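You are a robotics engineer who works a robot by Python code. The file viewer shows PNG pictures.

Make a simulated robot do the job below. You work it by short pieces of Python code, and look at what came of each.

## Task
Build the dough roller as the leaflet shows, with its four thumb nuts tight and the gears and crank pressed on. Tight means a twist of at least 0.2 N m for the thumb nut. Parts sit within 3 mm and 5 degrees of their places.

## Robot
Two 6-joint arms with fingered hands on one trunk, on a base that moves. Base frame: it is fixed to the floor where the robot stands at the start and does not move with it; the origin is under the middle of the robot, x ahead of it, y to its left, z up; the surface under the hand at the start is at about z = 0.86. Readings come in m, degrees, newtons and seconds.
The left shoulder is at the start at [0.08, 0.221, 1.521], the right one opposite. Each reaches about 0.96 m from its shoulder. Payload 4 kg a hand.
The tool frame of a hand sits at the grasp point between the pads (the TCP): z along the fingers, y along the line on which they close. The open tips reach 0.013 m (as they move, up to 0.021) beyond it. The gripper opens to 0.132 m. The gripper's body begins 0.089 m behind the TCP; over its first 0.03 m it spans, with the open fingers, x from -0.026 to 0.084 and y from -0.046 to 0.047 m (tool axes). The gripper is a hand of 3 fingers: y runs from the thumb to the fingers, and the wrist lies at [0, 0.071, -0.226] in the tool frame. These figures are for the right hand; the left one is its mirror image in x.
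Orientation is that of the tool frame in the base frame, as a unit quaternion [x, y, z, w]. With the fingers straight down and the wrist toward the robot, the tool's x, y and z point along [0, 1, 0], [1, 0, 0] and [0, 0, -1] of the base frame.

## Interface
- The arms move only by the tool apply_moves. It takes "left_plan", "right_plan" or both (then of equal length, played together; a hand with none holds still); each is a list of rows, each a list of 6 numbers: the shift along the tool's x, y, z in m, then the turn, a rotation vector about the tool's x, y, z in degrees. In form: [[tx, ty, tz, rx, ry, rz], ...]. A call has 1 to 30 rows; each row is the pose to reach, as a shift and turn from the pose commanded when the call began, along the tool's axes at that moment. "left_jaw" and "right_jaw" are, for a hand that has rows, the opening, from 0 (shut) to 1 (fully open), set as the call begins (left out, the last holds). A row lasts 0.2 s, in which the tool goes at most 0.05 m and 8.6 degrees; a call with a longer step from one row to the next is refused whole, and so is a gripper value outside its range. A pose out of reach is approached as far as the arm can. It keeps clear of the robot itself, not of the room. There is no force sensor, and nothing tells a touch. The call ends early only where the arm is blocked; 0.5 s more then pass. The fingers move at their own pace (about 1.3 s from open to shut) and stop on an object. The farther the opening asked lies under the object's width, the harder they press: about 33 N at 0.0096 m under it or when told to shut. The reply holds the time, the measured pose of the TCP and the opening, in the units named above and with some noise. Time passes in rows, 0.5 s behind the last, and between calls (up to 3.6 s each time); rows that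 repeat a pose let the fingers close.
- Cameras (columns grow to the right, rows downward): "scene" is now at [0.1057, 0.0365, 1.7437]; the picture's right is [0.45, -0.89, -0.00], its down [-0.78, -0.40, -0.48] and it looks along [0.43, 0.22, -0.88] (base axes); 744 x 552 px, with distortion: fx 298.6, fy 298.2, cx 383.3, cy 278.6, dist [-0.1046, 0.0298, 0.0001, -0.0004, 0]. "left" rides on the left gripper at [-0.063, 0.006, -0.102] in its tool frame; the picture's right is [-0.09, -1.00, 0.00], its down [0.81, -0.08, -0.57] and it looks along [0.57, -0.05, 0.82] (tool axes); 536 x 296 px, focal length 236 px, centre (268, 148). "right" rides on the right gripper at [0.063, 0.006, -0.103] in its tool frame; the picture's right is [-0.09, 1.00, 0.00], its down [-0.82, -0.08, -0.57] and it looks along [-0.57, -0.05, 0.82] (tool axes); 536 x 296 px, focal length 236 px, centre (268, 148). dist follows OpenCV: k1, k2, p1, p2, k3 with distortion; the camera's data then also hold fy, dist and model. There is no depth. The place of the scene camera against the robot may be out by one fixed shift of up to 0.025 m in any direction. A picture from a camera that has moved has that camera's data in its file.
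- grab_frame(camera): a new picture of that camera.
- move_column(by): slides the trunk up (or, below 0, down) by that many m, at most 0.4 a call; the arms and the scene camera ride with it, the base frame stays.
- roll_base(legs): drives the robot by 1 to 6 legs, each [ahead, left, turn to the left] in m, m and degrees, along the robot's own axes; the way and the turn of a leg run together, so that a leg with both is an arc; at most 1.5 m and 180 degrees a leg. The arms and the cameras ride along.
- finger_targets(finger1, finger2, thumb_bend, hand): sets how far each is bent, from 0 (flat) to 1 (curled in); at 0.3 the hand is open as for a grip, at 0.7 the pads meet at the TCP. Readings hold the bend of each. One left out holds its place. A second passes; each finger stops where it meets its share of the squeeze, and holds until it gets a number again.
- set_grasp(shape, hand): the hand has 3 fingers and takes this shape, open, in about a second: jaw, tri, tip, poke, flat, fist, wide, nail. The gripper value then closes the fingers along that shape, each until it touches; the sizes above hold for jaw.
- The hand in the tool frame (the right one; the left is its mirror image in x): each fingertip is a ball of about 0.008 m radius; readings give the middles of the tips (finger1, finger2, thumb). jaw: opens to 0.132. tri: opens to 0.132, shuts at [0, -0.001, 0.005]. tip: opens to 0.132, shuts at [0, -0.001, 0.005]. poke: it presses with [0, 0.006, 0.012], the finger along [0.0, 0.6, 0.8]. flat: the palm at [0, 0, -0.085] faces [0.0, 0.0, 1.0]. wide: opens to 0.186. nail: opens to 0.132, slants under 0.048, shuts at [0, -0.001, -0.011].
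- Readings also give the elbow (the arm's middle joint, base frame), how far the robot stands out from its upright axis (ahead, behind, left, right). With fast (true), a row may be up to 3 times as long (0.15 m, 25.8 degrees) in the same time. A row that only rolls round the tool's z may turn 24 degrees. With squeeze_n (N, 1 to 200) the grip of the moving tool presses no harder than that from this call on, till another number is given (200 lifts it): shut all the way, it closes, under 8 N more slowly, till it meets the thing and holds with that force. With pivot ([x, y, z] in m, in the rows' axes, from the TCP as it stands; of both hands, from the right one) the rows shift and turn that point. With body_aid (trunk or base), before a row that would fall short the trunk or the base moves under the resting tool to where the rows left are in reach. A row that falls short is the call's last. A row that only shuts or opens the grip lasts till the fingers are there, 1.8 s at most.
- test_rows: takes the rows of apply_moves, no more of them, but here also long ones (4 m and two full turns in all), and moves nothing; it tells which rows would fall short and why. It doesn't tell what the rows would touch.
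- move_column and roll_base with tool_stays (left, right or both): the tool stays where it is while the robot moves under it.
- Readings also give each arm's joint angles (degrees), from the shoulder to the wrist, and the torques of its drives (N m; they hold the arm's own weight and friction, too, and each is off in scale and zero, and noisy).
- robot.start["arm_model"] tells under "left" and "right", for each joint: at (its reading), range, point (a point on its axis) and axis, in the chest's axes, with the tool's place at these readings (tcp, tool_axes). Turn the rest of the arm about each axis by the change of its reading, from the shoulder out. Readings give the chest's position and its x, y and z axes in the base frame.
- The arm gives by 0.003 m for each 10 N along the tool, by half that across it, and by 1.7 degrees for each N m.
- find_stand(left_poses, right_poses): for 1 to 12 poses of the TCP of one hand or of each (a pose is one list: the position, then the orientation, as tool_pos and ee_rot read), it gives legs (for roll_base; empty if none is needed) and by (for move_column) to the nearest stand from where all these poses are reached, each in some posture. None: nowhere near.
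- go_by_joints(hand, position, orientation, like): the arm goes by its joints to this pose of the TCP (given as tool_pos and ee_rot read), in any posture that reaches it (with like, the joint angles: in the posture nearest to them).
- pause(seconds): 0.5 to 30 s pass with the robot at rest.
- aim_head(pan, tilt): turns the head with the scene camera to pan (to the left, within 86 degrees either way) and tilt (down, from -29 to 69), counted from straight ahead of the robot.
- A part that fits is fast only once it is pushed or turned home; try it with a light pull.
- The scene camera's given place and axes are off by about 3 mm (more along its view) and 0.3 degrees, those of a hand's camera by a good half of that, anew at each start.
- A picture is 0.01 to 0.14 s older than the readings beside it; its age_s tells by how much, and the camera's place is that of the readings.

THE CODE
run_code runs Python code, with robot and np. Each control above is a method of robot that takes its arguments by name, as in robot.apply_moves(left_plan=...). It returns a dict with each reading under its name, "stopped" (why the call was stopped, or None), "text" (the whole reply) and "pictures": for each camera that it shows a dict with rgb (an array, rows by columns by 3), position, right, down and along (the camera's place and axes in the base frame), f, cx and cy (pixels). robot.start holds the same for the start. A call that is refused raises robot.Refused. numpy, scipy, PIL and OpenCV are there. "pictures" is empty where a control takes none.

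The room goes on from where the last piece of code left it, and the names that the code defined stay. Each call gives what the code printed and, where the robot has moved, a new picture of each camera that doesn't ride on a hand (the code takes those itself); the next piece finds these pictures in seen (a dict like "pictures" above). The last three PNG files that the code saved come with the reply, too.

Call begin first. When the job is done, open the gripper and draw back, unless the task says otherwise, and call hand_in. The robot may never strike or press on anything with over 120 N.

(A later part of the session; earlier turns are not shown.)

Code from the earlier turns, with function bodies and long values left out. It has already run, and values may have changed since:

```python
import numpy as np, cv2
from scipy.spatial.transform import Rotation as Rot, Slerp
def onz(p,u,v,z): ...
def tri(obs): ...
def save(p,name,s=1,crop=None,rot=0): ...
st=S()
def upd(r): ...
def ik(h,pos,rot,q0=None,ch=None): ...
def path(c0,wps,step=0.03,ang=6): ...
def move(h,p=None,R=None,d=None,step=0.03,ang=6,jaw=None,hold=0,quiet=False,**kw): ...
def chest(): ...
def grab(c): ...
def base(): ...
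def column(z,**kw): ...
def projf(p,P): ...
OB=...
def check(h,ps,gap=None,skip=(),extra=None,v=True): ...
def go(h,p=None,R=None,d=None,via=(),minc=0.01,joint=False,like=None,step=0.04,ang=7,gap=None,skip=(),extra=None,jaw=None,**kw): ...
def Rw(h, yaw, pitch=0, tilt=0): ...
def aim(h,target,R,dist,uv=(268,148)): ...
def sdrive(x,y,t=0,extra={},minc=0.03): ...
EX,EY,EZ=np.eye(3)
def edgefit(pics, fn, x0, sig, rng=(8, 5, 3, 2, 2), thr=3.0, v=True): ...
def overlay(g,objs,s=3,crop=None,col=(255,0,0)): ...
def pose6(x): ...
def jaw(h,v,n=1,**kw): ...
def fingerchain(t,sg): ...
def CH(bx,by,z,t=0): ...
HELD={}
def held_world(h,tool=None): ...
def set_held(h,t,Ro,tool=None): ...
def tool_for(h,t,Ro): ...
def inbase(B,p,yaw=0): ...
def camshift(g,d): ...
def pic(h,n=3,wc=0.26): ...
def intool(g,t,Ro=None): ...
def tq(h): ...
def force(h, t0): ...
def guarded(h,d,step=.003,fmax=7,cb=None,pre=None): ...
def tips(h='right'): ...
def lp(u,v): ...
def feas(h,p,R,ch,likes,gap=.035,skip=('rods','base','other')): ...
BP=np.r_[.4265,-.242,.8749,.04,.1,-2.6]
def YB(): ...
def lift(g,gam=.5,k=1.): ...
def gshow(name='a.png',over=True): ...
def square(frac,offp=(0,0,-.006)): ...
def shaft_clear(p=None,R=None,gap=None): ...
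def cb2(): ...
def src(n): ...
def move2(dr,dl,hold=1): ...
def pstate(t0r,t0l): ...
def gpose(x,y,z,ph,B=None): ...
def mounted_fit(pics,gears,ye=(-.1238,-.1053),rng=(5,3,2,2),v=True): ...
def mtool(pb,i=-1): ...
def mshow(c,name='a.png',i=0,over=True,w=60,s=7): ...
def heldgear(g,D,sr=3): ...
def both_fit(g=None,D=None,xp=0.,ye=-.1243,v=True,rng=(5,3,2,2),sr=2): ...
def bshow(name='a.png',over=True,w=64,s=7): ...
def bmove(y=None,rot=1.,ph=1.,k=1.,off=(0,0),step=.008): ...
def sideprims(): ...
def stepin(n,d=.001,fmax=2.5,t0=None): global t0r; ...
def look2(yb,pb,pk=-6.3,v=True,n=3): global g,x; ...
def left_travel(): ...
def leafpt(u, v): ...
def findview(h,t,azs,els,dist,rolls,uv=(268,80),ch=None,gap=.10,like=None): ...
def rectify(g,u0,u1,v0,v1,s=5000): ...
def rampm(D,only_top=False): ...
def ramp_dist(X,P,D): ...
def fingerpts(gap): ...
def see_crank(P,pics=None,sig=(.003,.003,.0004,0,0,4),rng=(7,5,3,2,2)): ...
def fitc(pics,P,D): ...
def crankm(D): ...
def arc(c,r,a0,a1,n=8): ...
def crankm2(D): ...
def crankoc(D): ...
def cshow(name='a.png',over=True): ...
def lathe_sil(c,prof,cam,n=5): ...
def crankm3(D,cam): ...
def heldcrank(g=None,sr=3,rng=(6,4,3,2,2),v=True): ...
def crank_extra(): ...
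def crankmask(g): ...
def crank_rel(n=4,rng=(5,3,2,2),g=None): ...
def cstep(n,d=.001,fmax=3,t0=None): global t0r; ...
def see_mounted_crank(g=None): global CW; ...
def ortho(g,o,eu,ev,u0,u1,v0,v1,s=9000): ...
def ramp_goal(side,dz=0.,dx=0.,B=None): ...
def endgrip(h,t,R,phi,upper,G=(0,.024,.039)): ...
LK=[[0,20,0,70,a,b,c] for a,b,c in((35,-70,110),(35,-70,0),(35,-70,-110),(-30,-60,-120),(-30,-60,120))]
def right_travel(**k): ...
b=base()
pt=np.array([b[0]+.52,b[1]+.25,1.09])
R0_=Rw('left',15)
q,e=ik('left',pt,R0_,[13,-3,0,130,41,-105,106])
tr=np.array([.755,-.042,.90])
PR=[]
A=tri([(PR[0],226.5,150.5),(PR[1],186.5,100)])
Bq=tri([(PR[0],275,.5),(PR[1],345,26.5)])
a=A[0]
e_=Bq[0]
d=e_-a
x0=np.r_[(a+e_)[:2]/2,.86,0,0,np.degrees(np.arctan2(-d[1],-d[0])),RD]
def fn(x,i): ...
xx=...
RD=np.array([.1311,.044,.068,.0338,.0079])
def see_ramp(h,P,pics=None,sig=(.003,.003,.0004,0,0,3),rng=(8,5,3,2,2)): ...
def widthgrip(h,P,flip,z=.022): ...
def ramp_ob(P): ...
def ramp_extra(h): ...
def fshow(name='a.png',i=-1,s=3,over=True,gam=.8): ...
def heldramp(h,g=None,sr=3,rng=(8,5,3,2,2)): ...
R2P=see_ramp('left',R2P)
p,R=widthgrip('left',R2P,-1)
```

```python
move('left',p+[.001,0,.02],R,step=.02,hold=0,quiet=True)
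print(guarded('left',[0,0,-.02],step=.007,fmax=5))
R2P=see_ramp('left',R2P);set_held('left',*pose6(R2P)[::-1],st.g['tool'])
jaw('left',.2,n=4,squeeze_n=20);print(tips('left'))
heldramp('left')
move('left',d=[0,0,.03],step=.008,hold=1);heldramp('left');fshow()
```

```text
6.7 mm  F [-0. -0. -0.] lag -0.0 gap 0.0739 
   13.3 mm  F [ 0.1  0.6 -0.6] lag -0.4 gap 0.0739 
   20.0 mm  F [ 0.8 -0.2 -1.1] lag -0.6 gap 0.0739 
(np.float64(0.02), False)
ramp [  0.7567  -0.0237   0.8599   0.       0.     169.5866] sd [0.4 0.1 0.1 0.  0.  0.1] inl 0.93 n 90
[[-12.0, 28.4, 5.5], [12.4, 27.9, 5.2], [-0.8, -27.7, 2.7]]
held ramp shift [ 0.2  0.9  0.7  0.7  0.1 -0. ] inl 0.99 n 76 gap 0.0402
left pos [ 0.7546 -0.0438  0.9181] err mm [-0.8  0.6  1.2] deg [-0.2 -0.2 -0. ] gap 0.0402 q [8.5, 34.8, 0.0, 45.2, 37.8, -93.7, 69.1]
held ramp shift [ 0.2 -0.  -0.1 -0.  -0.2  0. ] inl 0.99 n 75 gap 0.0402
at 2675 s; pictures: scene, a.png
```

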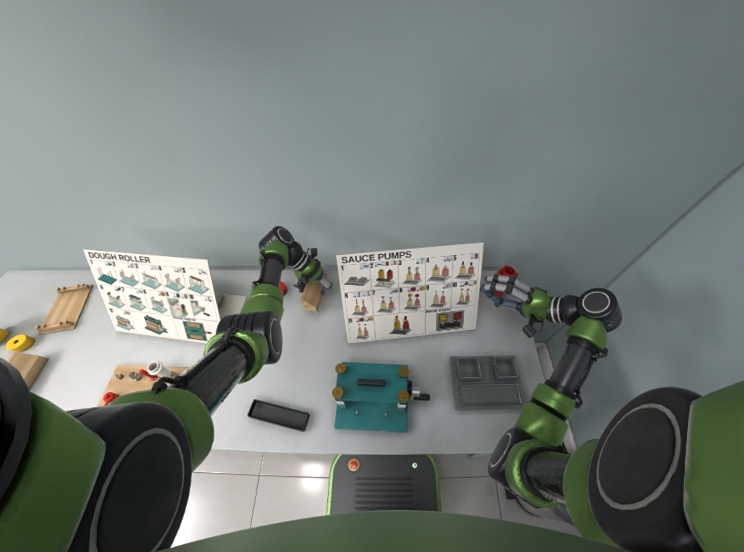

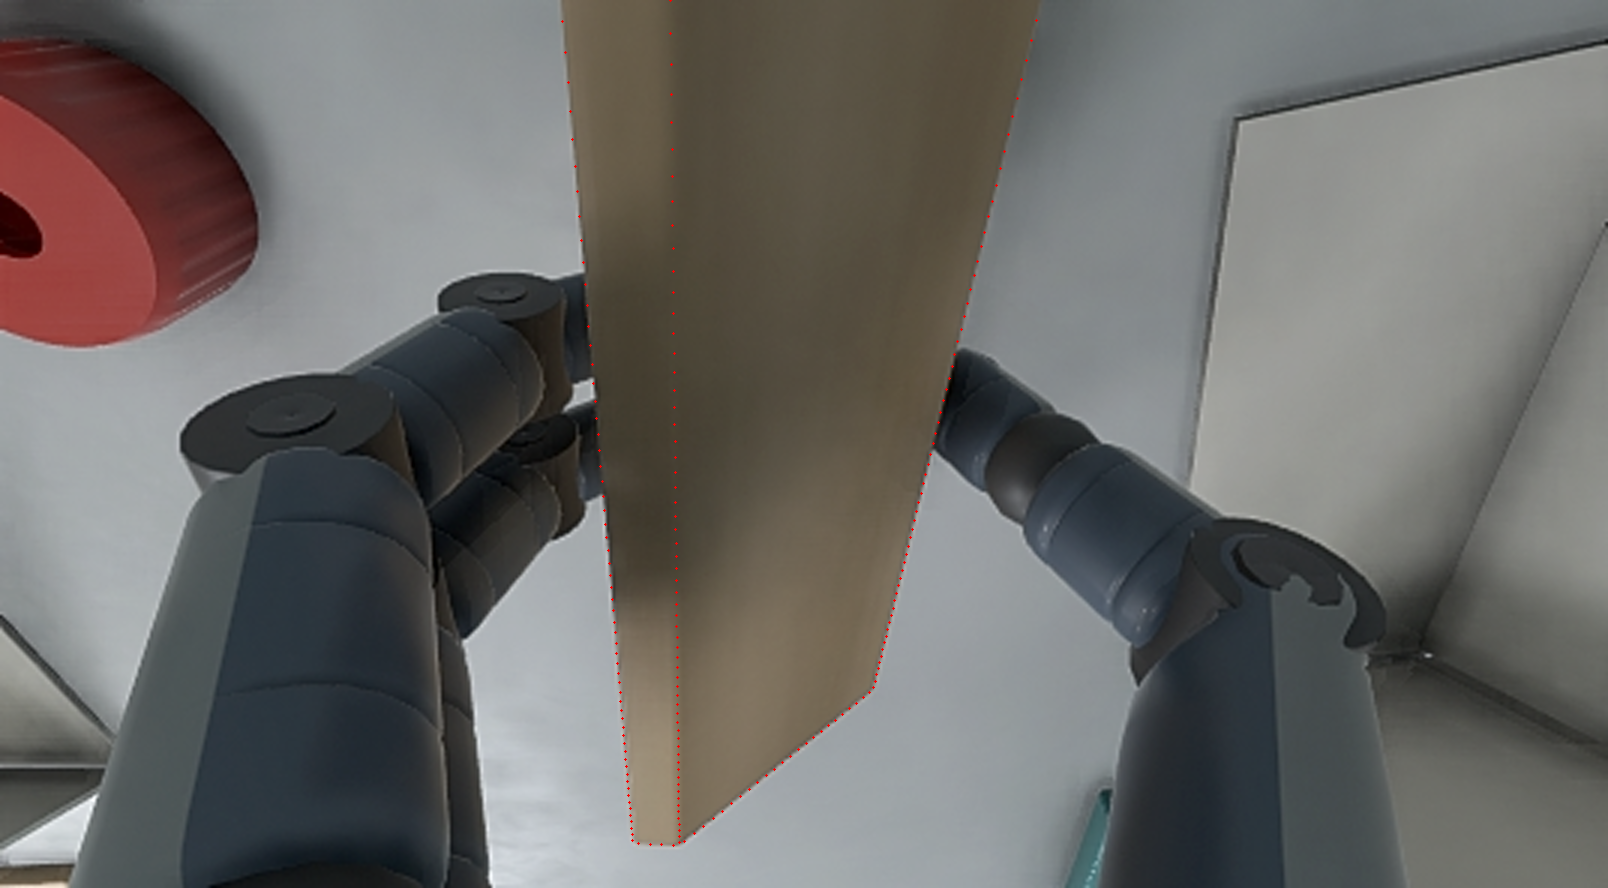

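```python
OB.pop('ramp2');ex=ramp_extra('left');out=[]
for bx in(-.04,.0,.04):
  for by in(-.28,):
    for cy in(.04,.10,.16):
      for ry in(-92,-110,-125):
        Rr=Rot.from_euler('z',ry,degrees=True);t=np.array([.52,cy,.86])-Rr.apply([0,.022,0]);p,R=tool_for('left',t,Rr)
        f=feas('left',p,R,CH(bx,by,1.529),[st.r['left_joint angles'],LK[0]],gap=.07,skip=('other','table'))
        f2=feas('left',*endgrip('left',t,Rr,30,0),CH(bx,by,1.529),LK[:2],gap=.15,skip=('other','table'))
        if f and f2:out.append((min(f[0],f2[0]),bx,cy,ry,f,f2))
out.sort(key=lambda a:-a[0])
for o in out[:8]:print(o)
for bx in(-.04,0,.04):print(bx,feas('left',*endgrip('left',*ramp_goal(1),30,0),CH(bx,-.28,1.529),LK[:2],gap=.14,skip=('other','table','rods','base')),feas('left',*endgrip('left',*ramp_goal(1,.03,.01),30,0),CH(bx,-.28,1.529),LK[:2],gap=.14,skip=('other','table','rods','base')))
```

```text
(7, 0.04, 0.16, -125, (38, [37, 8, 0, 79, 38, -77, 103], (0.048, 'leaf1', 29)), (7, [21, 47, 0, 12, 2, -108, 44], (0.003, 'leaf1', 0)))
(6, 0.04, 0.1, -92, (26, [26, -2, 0, 91, 21, -55, 145], (0.034, 'drip', 11)), (6, [24, 39, 0, 29, 26, -109, 75], (0.002, 'leaf1', 41)))
(3, 0.04, 0.04, -92, (16, [17, -5, 0, 94, 15, -52, 156], (0.034, 'drip', 11)), (3, [18, 31, 0, 42, 31, -112, 83], (0.054, 'leaf1', 41)))
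(1, 0.04, 0.1, -110, (48, [29, 0, 0, 89, 32, -64, 124], (0.033, 'drip', 11)), (1, [19, 38, 0, 29, 16, -114, 62], (0.03, 'leaf1', 41)))
-0.04 (18, [-12, 44, 0, 21, 44, -88, 100], (0.019, 'leaf2', 29)) (20, [-12, 42, 0, 32, 44, -95, 105], (0.025, 'leaf2', 29))
0 (18, [-13, 30, 0, 47, 45, -96, 109], (0.019, 'leaf2', 29)) (14, [-12, 30, 0, 52, 45, -100, 112], (0.025, 'leaf2', 29))
0.04 (15, [-14, 21, 0, 61, 46, -99, 113], (0.019, 'leaf2', 29)) (12, [-13, 22, 0, 65, 46, -103, 116], (0.025, 'leaf2', 29))
at 2675 s; pictures: none, as the robot has not moved
```

```python
Rr=Rot.from_euler('z',-92,degrees=True);tS=np.array([.52,.03,.86])-Rr.apply([0,.022,0]);out=[]
for h in('left','right'):
  for bx in(0,.04,.08):
    for by in((-.2,-.12,-.05) if h=='left' else(-.05,.05,.15,.25)):
      for cz in(1.529,1.575):
        ch=CH(bx,by,cz);fs=[]
        for t,R_ in((tS,Rr),(tS+[0,0,.05],Rr),ramp_goal(1),ramp_goal(1,.03,.01)):
            f=feas(h,*endgrip(h,t,R_,30,0),ch,LK[:1],gap=.15,skip=('other','table','rods','base'))
            if not f:break
            fs.append(f)
        if len(fs)==4:out.append((min(f[0] for f in fs),h,bx,by,cz,fs[0],fs[2]))
out.sort(key=lambda a:-a[0])
for o in out[:8]:print(o)
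```

```text
(6, 'left', 0.08, -0.12, 1.575, (14, [0, 20, 0, 52, 40, -100, 97], (0.063, 'leaf1', 41)), (34, [-32, 32, 0, 36, 50, -77, 114], (0.019, 'leaf2', 29)))
(6, 'left', 0.08, -0.05, 1.529, (13, [-9, 18, 0, 63, 44, -102, 109], (0.063, 'leaf1', 41)), (32, [-38, 37, 0, 34, 51, -75, 121], (0.019, 'leaf2', 29)))
(4, 'left', 0.04, -0.2, 1.575, (16, [8, 33, 0, 31, 35, -99, 85], (0.063, 'leaf1', 41)), (31, [-22, 32, 0, 36, 48, -83, 108], (0.019, 'leaf2', 29)))
(4, 'right', 0.08, -0.05, 1.575, (28, [-26, 33, 0, 31, 51, -75, 110], (0.055, 'leaf2', 41)), (8, [6, 13, 0, 65, 40, -106, 99], (0.02, 'leaf2', 29)))
(3, 'right', 0.04, 0.15, 1.575, (22, [-3, 29, 0, 38, 42, -92, 98], (0.055, 'leaf2', 41)), (10, [27, 38, 0, 25, 26, -104, 73], (0.02, 'leaf2', 29)))
(2, 'left', 0, -0.2, 1.529, (12, [8, 38, 0, 30, 36, -102, 88], (0.063, 'leaf1', 41)), (27, [-20, 36, 0, 36, 47, -88, 111], (0.019, 'leaf2', 29)))
(2, 'left', 0.04, -0.12, 1.529, (10, [0, 25, 0, 53, 41, -105, 100], (0.063, 'leaf1', 41)), (33, [-29, 36, 0, 37, 49, -82, 117], (0.019, 'leaf2', 29)))
(2, 'right', 0.04, 0.05, 1.575, (25, [-14, 35, 0, 28, 47, -82, 102], (0.055, 'leaf2', 41)), (7, [17, 25, 0, 47, 33, -108, 87], (0.02, 'leaf2', 29)))
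at 2675 s; pictures: none, as the robot has not moved
```

```python
go('left',d=[0,0,.04],extra=ex,skip=('table',),step=.02)
go('left',[.645,.03,.975],Rw('left',20),extra=ex,step=.025,ang=5)
sdrive(0.0,-.28,extra={'left':ex})
heldramp('left')
p,R=tool_for('left',tS,Rr)
go('left',p+[0,0,.05],R,extra=ex,step=.025,ang=6);heldramp('left')
p,R=tool_for('left',tS,Rr)
go('left',p+[0,0,.008],R,extra=ex,skip=('table',),step=.012)
print(guarded('left',[0,0,-.012],step=.0015,fmax=3.5))
heldramp('left');fshow()
```

```text
check left 2 clear (0.047, 'wall', 29, 0) ikerr 0.0 maxstep 5 lim 16 q [  8.  34.   0.  52.  38. -99.  73.]
left pos [ 0.7526 -0.0442  0.9585] err mm [-2.9  0.2  1.6] deg [-0.2 -0.3  0.1] gap 0.0402 q [8.5, 32.6, 0.0, 55.8, 38.4, -100.3, 74.3]
check left 7 clear (0.052, 'rcap', 35, 3) ikerr 0.0 maxstep 6 lim 15 q [ 20.  12.   0.  90.  41. -99.  97.]
left pos [0.6433 0.0313 0.9762] err mm [-1.7  1.3  1.2] deg [ 0.2 -0.   0. ] gap 0.0402 q [20.1, 10.8, 0.0, 91.4, 40.5, -99.2, 97.8]
drive clear (0.074, 'drip', 56, 'left')
base [ 0.0049 -0.2781  0.    ]
held ramp shift [-0.4 -0.2 -0.2  0.2  0.1  0. ] inl 0.89 n 82 gap 0.0402
check left 12 clear (0.047, 'table', 36, 11) ikerr 0.0 maxstep 7 lim 10 q [ 14.   0.   0.  98.  11. -60. 162.]
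left pos [0.5191 0.0307 0.9373] err mm [-1.1 -0.5  1.2] deg [ 0.3 -0.  -0.2] gap 0.0401 q [14.0, -0.5, 0.0, 98.9, 11.1, -60.3, 161.7]
held ramp shift [-0.   0.3  0.2 -0.2  0.1 -0. ] inl 0.95 n 73 gap 0.0401
check left 4 clear (0.046, 'drip', 11, 3) ikerr 0.0 maxstep 4 lim 11 q [ 14.   1.   0.  90.  13. -53. 160.]
left pos [0.5183 0.031  0.8962] err mm [-2.   0.1  2.3] deg [-0.1 -0.3 -0.2] gap 0.0401 q [14.4, -0.4, 0.0, 91.6, 13.0, -53.1, 159.4]
    1.5 mm  F [-0. -0. -0.] lag 2.1 gap 0.0401 
    3.0 mm  F [ 0.  -0.   0.2] lag 1.2 gap 0.0401 
    4.5 mm  F [ 0.4  0.2 -0.4] lag 1.6 gap 0.0401 
    6.0 mm  F [ 0.2  0.2 -0.1] lag 1.4 gap 0.0401 
    7.5 mm  F [ 0.2  0.1 -0.1] lag 1.1 gap 0.0401 
    9.0 mm  F [ 0.2 -0.   0.1] lag 2.6 gap 0.0401 
   10.5 mm  F [0.8 0.4 0. ] lag 2.8 gap 0.0401 
   12.0 mm  F [ 0.  -1.5  4.8] lag 4.0 gap 0.0401 
(np.float64(0.012), True)
held ramp shift [ 0.   0.2  0.3 -0.3  0.1  0. ] inl 0.90 n 72 gap 0.0401
at 2688 s; pictures: scene, a.png
```

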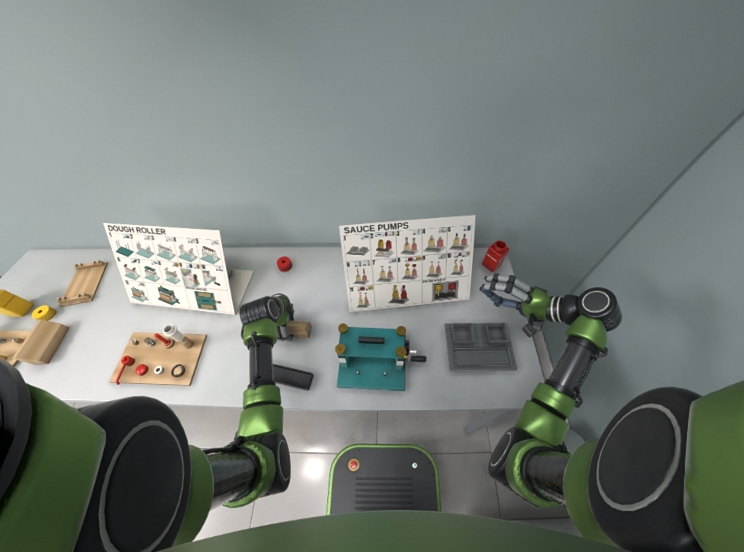

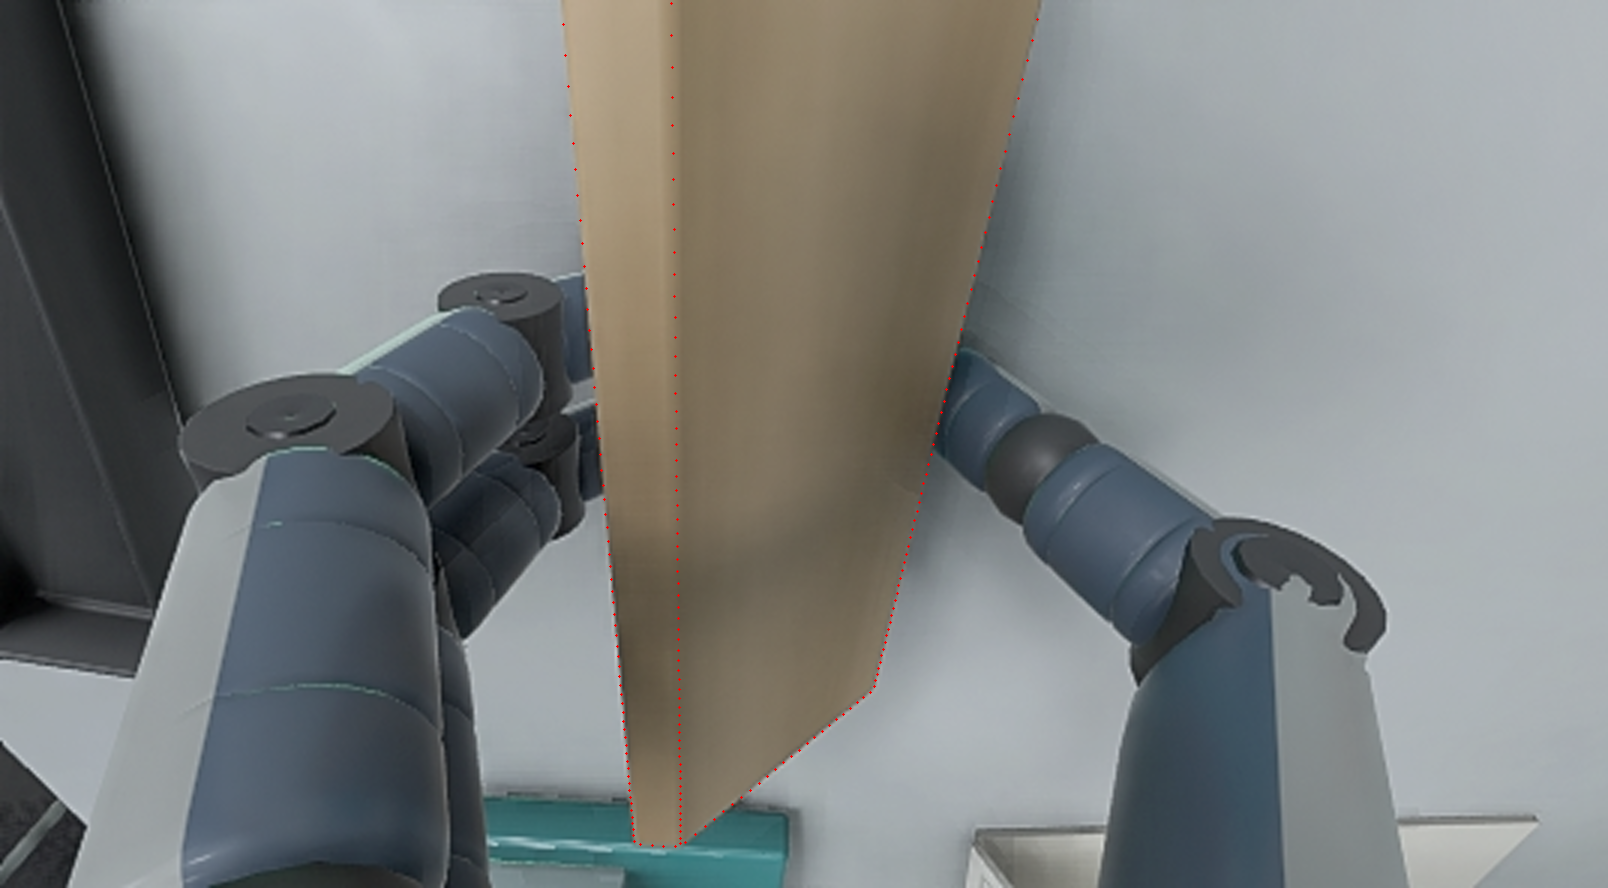

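```python
jaw('left',.56,n=3)
move('left',d=[0,0,.10],step=.025,hold=1)
R2P=see_ramp('left',np.r_[tS,0,0,-92]);OB['ramp2']=ramp_ob(R2P)
b=base();go('left',[b[0]+.54,b[1]+.2,1.06],Rw('left',0),gap=.08)
sdrive(.04,-.15);column(1.565)
upd(robot.set_grasp(shape='wide',hand='left'));print(tips('left'),st.r['left_finger_gap'],st.r['left_bend'])
PHI=27
p,R=endgrip('left',*pose6(R2P)[::-1],PHI,0)
print(feas('left',p-R.apply([0,0,.05]),R,chest(),[st.r['left_joint angles']],gap=.186,skip=('table',)))
go('left',p-R.apply([0,0,.05]),R,gap=.186);move('left',hold=1,quiet=True)
R2P=see_ramp('left',R2P);fshow()
```

```text
left pos [0.5175 0.0296 0.9838] err mm [-2.7 -1.3  1.9] deg [-0.1 -0.3 -0.2] gap 0.0734 q [14.4, 0.0, 0.0, 105.9, 11.2, -67.5, 163.0]
ramp [  0.4969   0.0309   0.8595   0.       0.     -91.8531] sd [0.1 0.3 0.3 0.  0.  0.1] inl 0.97 n 99
check left 13 clear (0.051, 'ramp2', 0, 0) ikerr 0.0 maxstep 6 lim 3 q [   7.   16.    0.   98.   44. -112.  101.]
left pos [ 0.5416 -0.0785  1.0605] err mm [-3.3 -0.4  0.5] deg [0.1 0.1 0.1] gap 0.0734 q [6.5, 15.3, 0.0, 99.8, 43.7, -112.8, 102.2]
drive clear (0.073, 'rods', 18, 'left')
base [ 0.0356 -0.1528 -0.2   ]
chest [ 0.0384 -0.1543  1.5627]
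[[-11.6, 100.4, -10.8], [12.1, 100.6, -12.5], [-0.5, -102.4, -14.8]] 0.1829 [0.05, 0.04, 0.22]
(9, [3, 28, 0, 51, 39, -105, 96], (0.027, 'ramp2', 19))
check left 4 clear (0.027, 'ramp2', 19, 3) ikerr 0.0 maxstep 17 lim 3 q [   3.   28.    0.   51.   39. -105.   96.]
left pos [0.5469 0.0299 0.9465] err mm [ 1.6  0.6 -0.1] deg [ 0.3  0.3 -0.1] gap 0.184 q [3.3, 26.9, 0.0, 53.2, 39.1, -106.3, 97.3]
ramp [  0.4962   0.0307   0.8605   0.       0.     -91.9196] sd [0.1 0.1 0.1 0.  0.  0.2] inl 0.66 n 172
at 2701 s; pictures: scene, a.png
```

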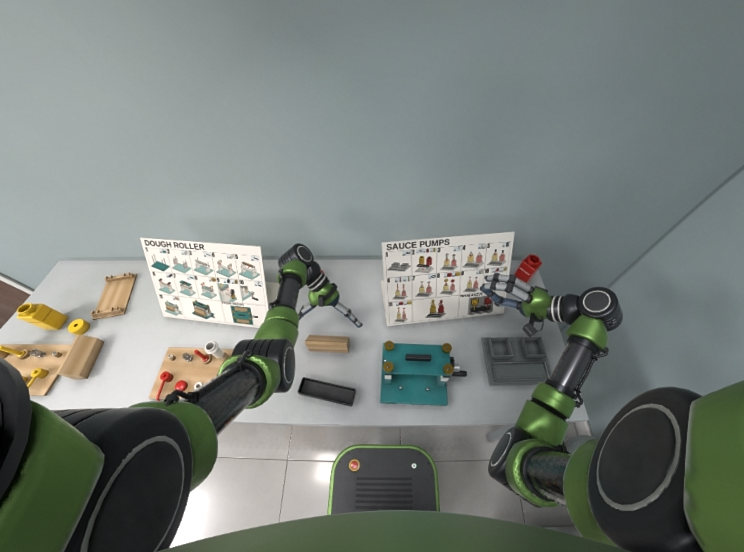

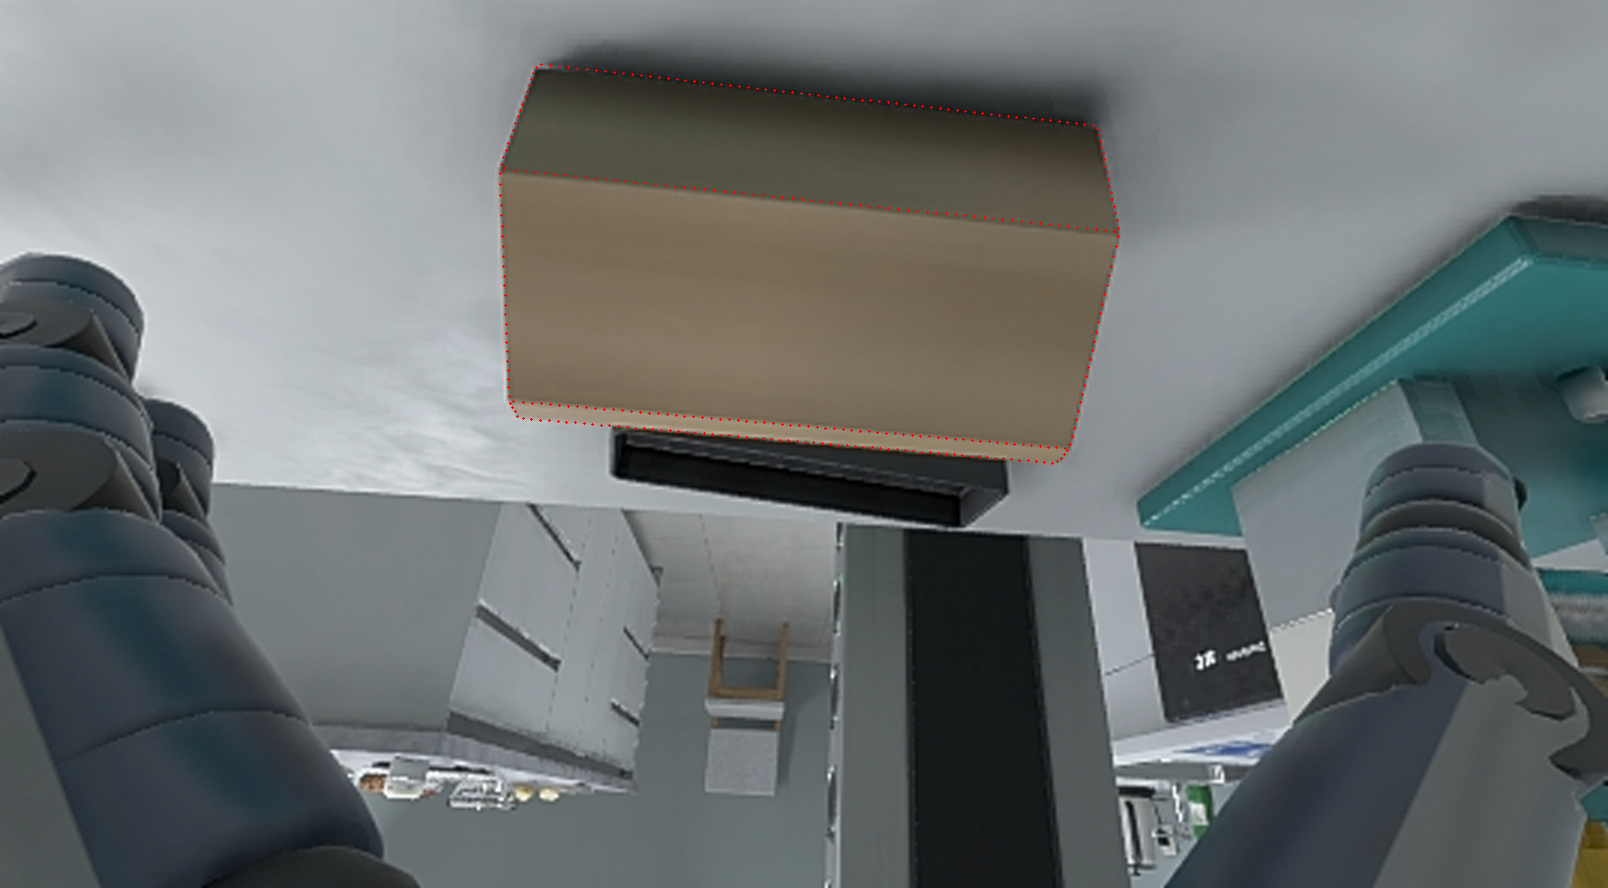

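```python
jaw('left',.72,n=3);print(tips('left'),st.r['left_finger_gap'],st.r['left_bend'])
g=pic('left',3);p_,R_=g['tool']
F=fingerpts(st.r['left_finger_gap'])
im=cv2.resize(lift(g,.6)['rgb'],None,fx=3,fy=3,interpolation=cv2.INTER_CUBIC)
for t_ in st.r['left_fingertips']:
    for c_ in fingerchain(t_,np.sign(t_[1]))[:3]:
        W=p_+R_.apply(c_[:3]);u,v=(projf(g,W)[0]+.5)*3;rad=c_[3]*236*3/((W-g['position'])@g['along']);cv2.circle(im,(int(u),int(v)),int(rad),(255,0,0),1)
save(im,'a.png');gs=grab('scene');save(gs,'b.png',8,crop=(290,260,400,360))
```

```text
[[-13.0, 75.9, 5.2], [13.2, 74.8, 5.4], [0.2, -75.6, 3.9]] 0.1318 [0.3, 0.29, 0.3]
at 2703 s; pictures: scene, a.png, b.png
```

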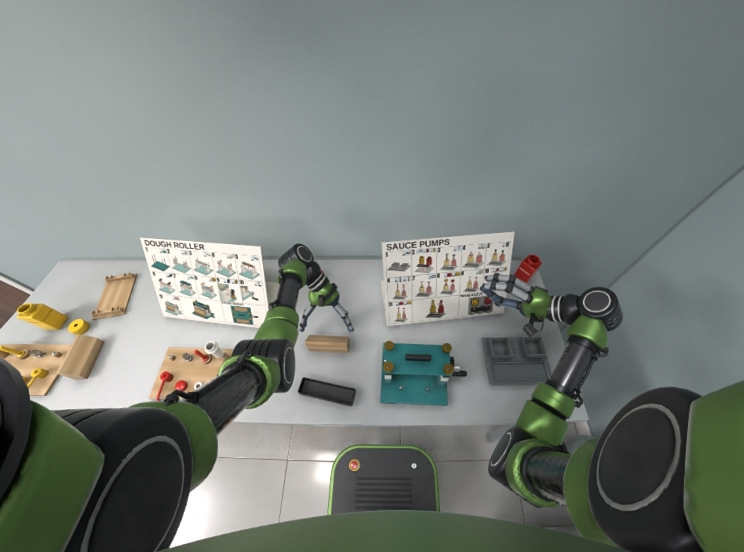

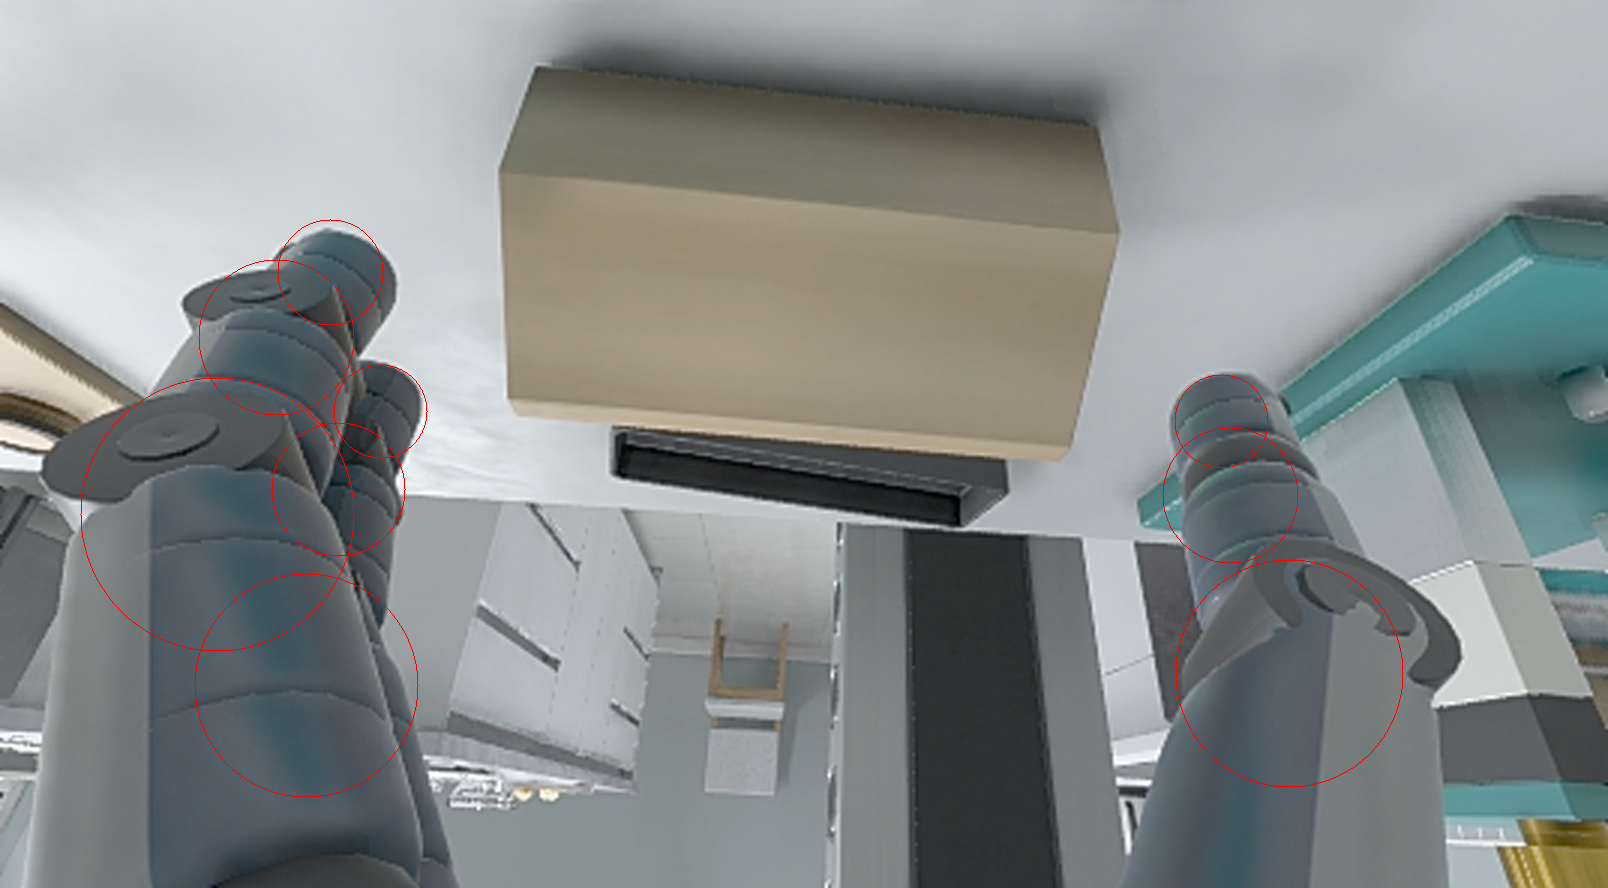

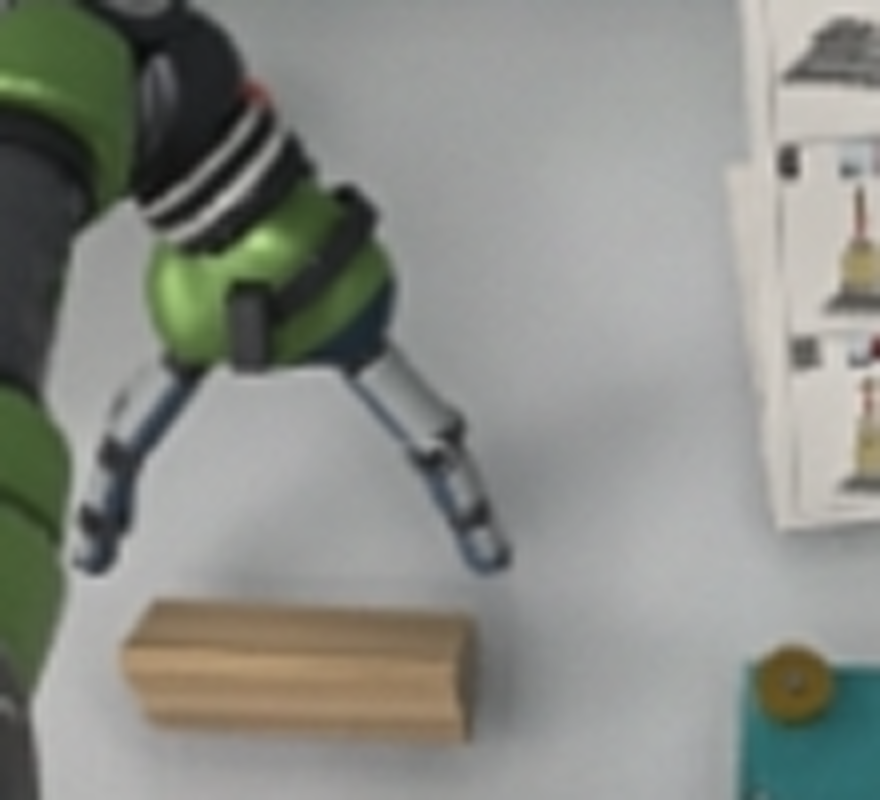

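```python
jaw('left',.81,n=2);print(tips('left'))
p,R=endgrip('left',*pose6(R2P)[::-1],PHI,0);pm=st.g['tool'][0];corr=st.cmd['left'][0]-pm
move('left',p-R.apply([0,0,.018])+corr*.7,R,step=.012,hold=1,quiet=True)
R2P=see_ramp('left',R2P);p,R=endgrip('left',*pose6(R2P)[::-1],PHI,0);d=p-st.g['tool'][0];print(R.inv().apply(d)*1e3)
print(guarded('left',d,step=.005,fmax=4))
R2P=see_ramp('left',R2P);p,R=endgrip('left',*pose6(R2P)[::-1],PHI,0);print(R.inv().apply(p-st.g['tool'][0])*1e3)
set_held('left',*pose6(R2P)[::-1],st.g['tool'])
jaw('left',.55,n=5,squeeze_n=14);print(tips('left'),st.r['left_bend'])
heldramp('left');fshow()
```

```text
[[-12.0, 83.6, -0.2], [12.2, 83.1, -0.2], [0.5, -83.8, -1.1]]
ramp [  0.4961   0.0302   0.8602   0.       0.     -91.9697] sd [0.1 0.1 0.1 0.  0.  0.2] inl 0.65 n 164
[-0.3097 -0.5305 17.7424]
    4.4 mm  F [-0. -0. -0.] lag -1.0 gap 0.1482 
    8.9 mm  F [ 0.  -0.3  0.3] lag 0.1 gap 0.1482 
   13.3 mm  F [ 0.1 -0.2  0.4] lag -0.5 gap 0.1482 
   17.8 mm  F [0.3 0.1 0.4] lag -0.3 gap 0.1482 
(np.float64(0.01775303658353652), False)
ramp [  0.4958   0.0299   0.8604   0.       0.     -92.2852] sd [0.1 0.1 0.1 0.  0.  0.2] inl 0.61 n 163
[ 0.1216 -0.0453  0.4423]
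[[-11.3, 72.8, 5.7], [11.8, 72.0, 3.8], [0.5, -73.1, 2.1]] [0.31, 0.31, 0.33]
held ramp shift [-0.7  0.2 -0.1  1.1  0.1 -0.1] inl 0.76 n 139 gap 0.1252
at 2710 s; pictures: scene, a.png
```

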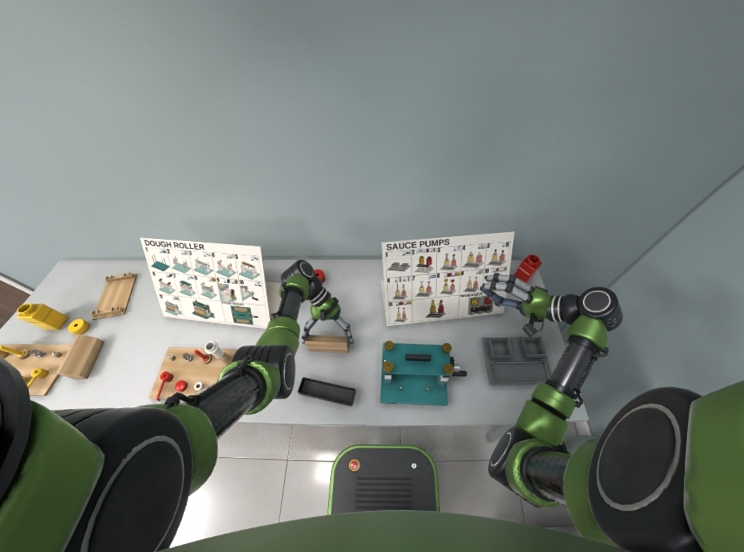

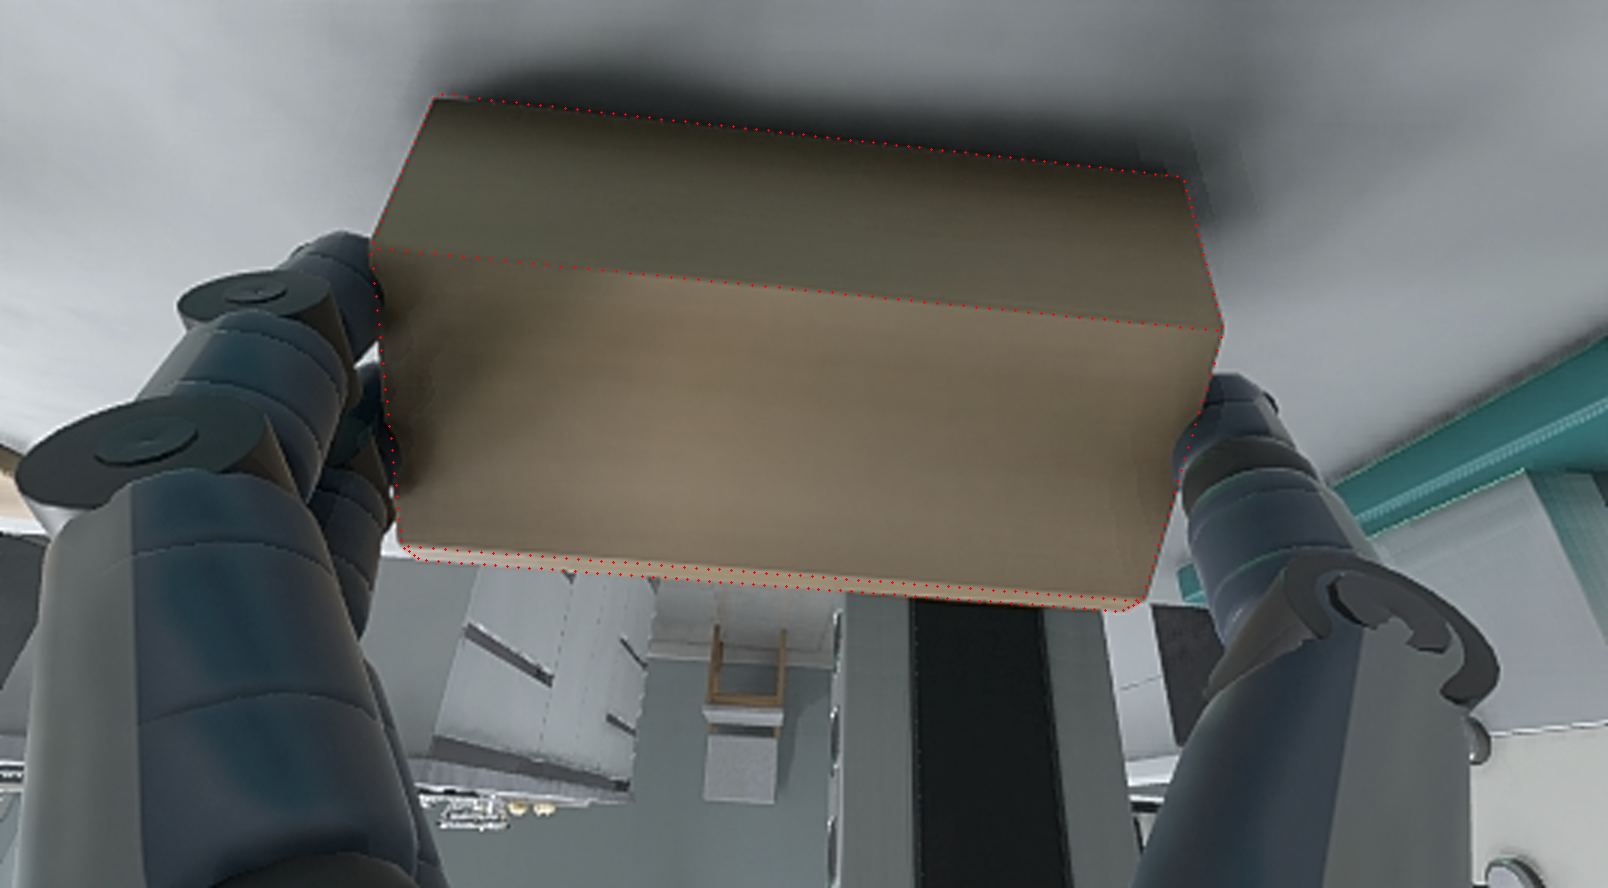

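```python
t0l=tq('left');g0=st.g
move('left',d=[0,0,.007],step=.003,hold=1,quiet=True);print(force('left',t0l).round(1));heldramp('left');g1=st.g
for i in range(3):
    move('left',hold=12,quiet=True);heldramp('left')
print(tips('left'));fshow()
```

```text
[ 0.   2.  -3.5]
held ramp shift [-0.1 -0.2 -0.5  0.6 -0.   0.3] inl 0.80 n 140 gap 0.1252
held ramp shift [-0. -0. -0. -0.  0. -0.] inl 0.80 n 140 gap 0.1252
held ramp shift [-0.  0.  0. -0. -0.  0.] inl 0.81 n 140 gap 0.1252
held ramp shift [ 0.  0.  0.  0. -0.  0.] inl 0.81 n 140 gap 0.1252
[[-11.3, 72.8, 5.7], [11.8, 72.0, 3.8], [0.5, -73.1, 2.1]]
at 2719 s; pictures: scene, a.png
```

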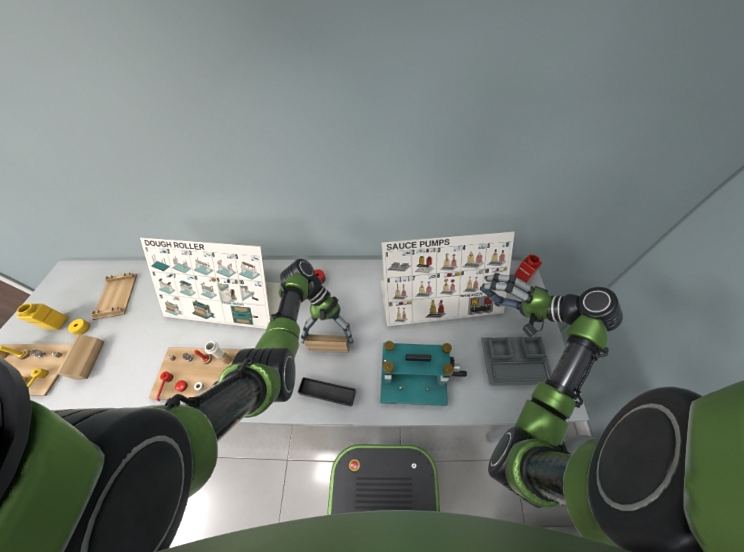

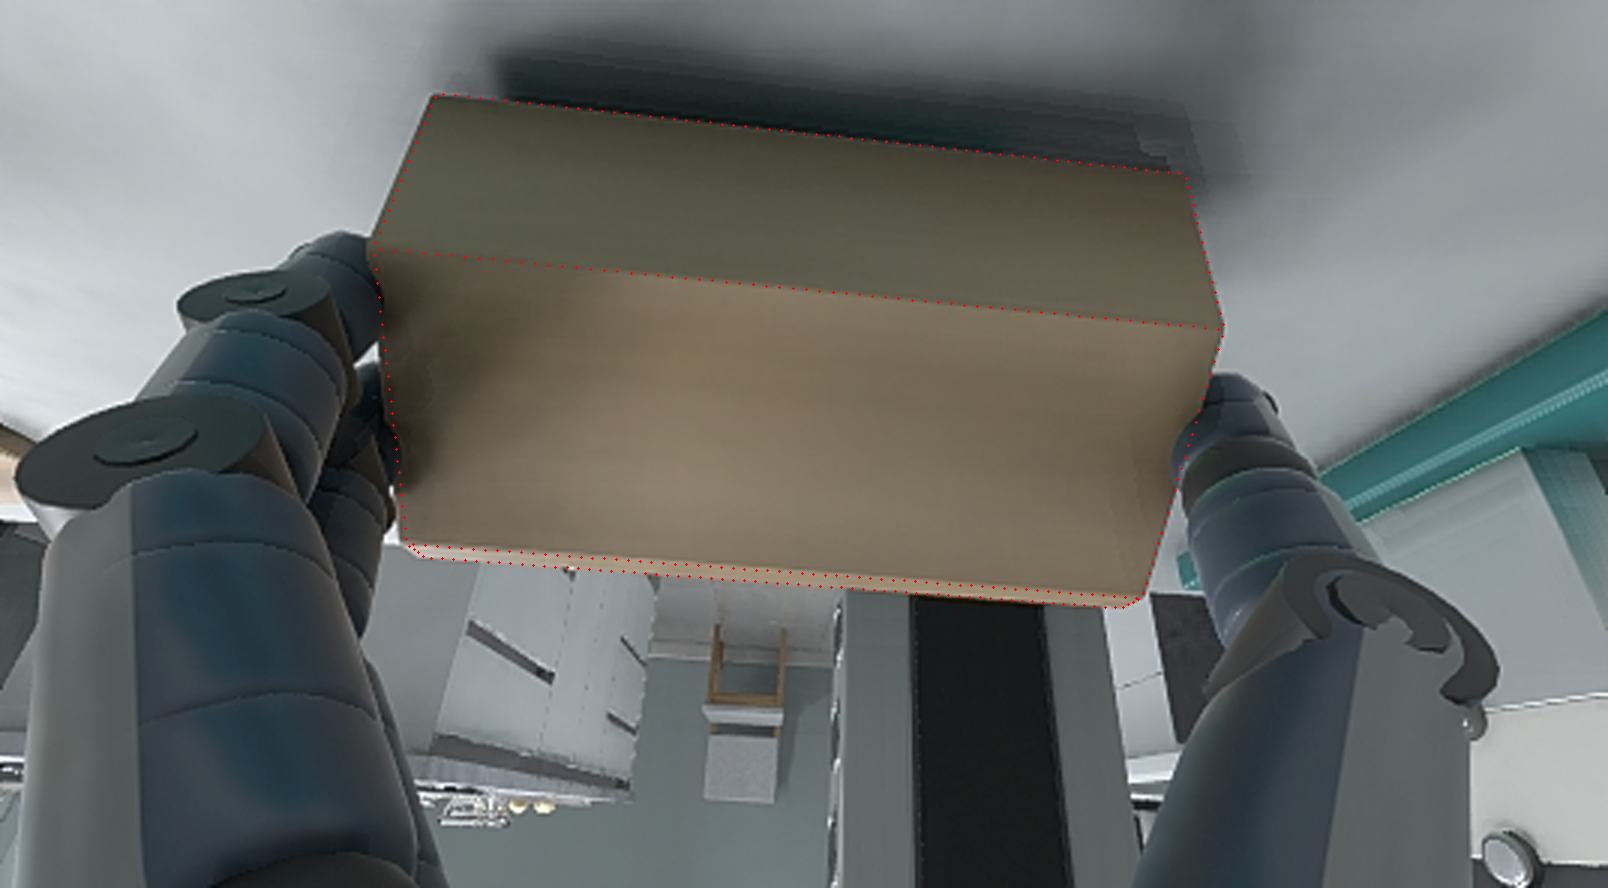

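```python
PP=PR+[g,g0];Pa=xx[:6].copy()
def fn(x,i):
    P=x[5:11] if i<2 else (x[11:17] if i==2 else x[17:23])
    return camshift(PP[i],x[23+6*i:29+6*i]),[(rampm(x[:5]),*pose6(P),[])]
sg=[.003,.003,0,0,0,2]
xr=edgefit(PP,fn,np.r_[RD,Pa,R2P[:2],.86,0,0,R2P[5],R2P[:2],.86,0,0,R2P[5],np.zeros(24)],np.r_[.001,.001,.001,.002,.001,sg,sg,sg,np.tile([.0008]*3+[.2]*3,4)],rng=(4,3,2,2,1.5))
print((xr[:5]*1e3).round(2),xr[11:23].round(4),(xr[23:].reshape(4,6)*[1e3,1e3,1e3,1,1,1]).round(2),sep='\n');fshow()
```

```text
fit n 574 median px 0.10 inl 0.98
[131.66  43.69  67.66  34.32   8.04]
[  0.4959   0.0308   0.86     0.       0.     -92.0252   0.4958   0.03     0.86     0.       0.     -92.1443]
[[-0.09 -0.15 -0.33  0.06 -0.    0.01]
 [ 0.09  0.14  0.73  0.03  0.03 -0.  ]
 [-0.01 -0.06 -0.58 -0.01 -0.14  0.01]
 [-0.   -0.01 -0.38  0.01 -0.11  0.  ]]
at 2719 s; pictures: a.png
```

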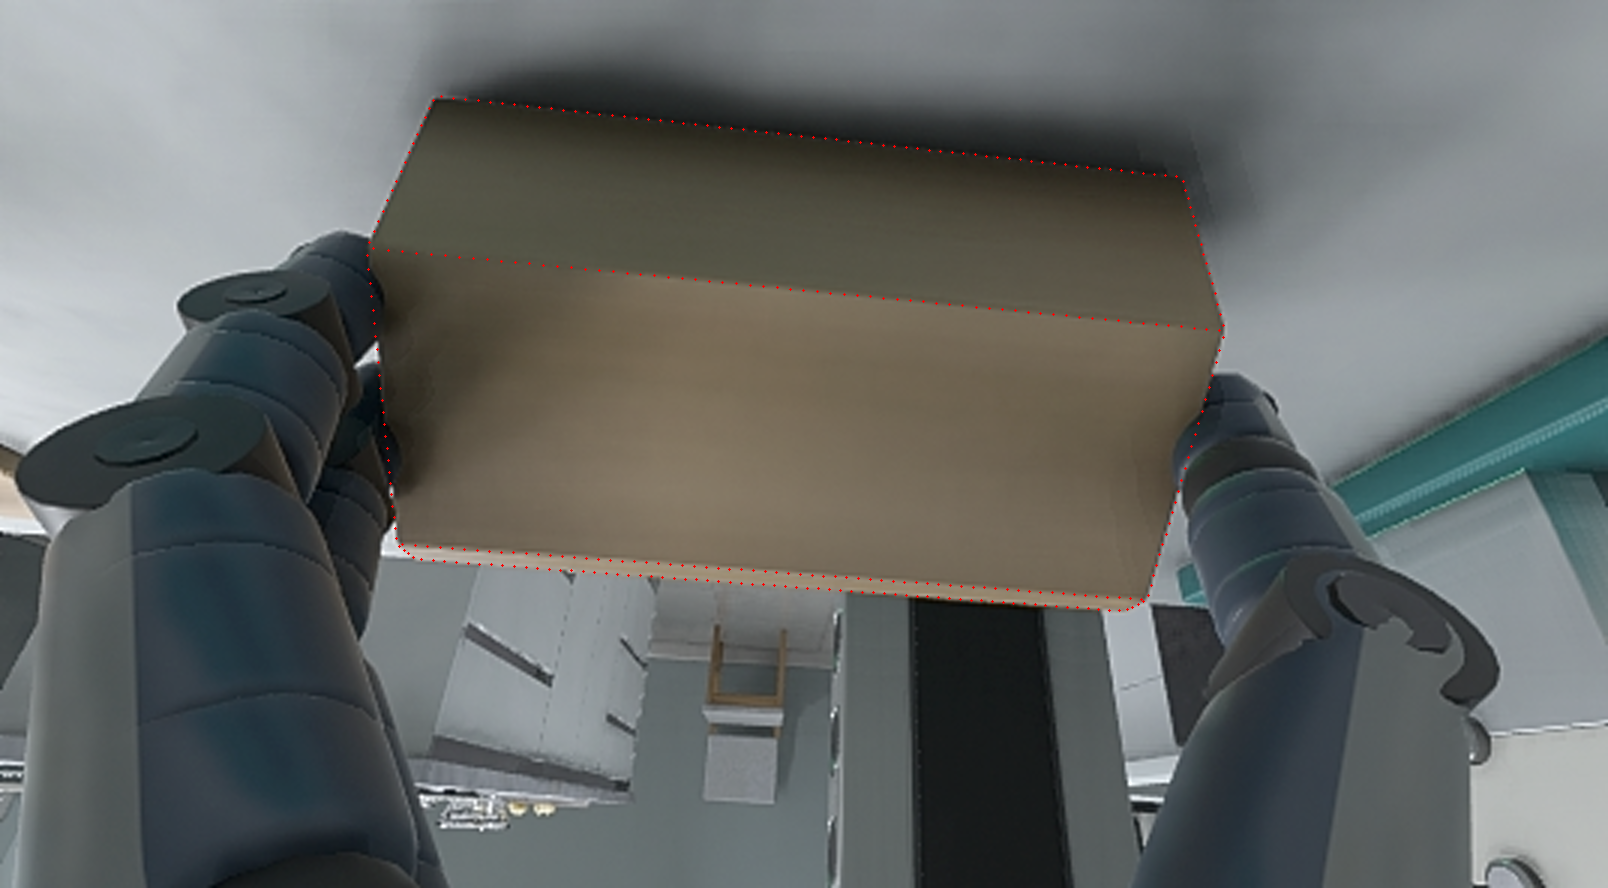

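```python
RD=xr[:5].copy();set_held('left',*pose6(xr[17:23])[::-1],g0['tool']);heldramp('left',g0);heldramp('left')
OB.pop('ramp2');RB,tB=pose6(BP)
OB['rods']=(inbase(BP,[0,0,.072])[0],np.array([.0445,.095,.072]),RB)
ex=ramp_extra('left')
t,Rr=ramp_goal(1,.028,.014);pG,RG=tool_for('left',t,Rr)
p0,R0=st.cmd['left'];v1=np.r_[p0[:2],pG[2]];v2=pG+YB()*.2
ps=path(st.cmd['left'],[(v1,R0),(v2,RG),(pG,RG)],.02,5)
print(check('left',ps,.128,('table','base'),ex));print(check('left',ps,.128,('table','base','rods'),ex))
```

```text
held ramp shift [-0.1  0.   0.6 -0.2 -0.   0. ] inl 0.98 n 138 gap 0.1252
held ramp shift [ 0.3  0.1 -0.3  0.9  0.   0.1] inl 0.99 n 140 gap 0.1252
check left 16 clear (0.008, 'rods', 49, 10) ikerr 0.0 maxstep 5 lim 7 q [-26.  34.   0.  40.  47. -83. 114.]
(0.008, 1.4762941750188623e-11, np.float64(4.787475768404782), np.float64(7.2042081526387705))
check left 16 clear (0.014, 'leaf2', 29, 10) ikerr 0.0 maxstep 5 lim 7 q [-26.  34.   0.  40.  47. -83. 114.]
(0.014, 1.4762941750188623e-11, np.float64(4.787475768404782), np.float64(7.2042081526387705))
at 2719 s; pictures: none, as the robot has not moved
```

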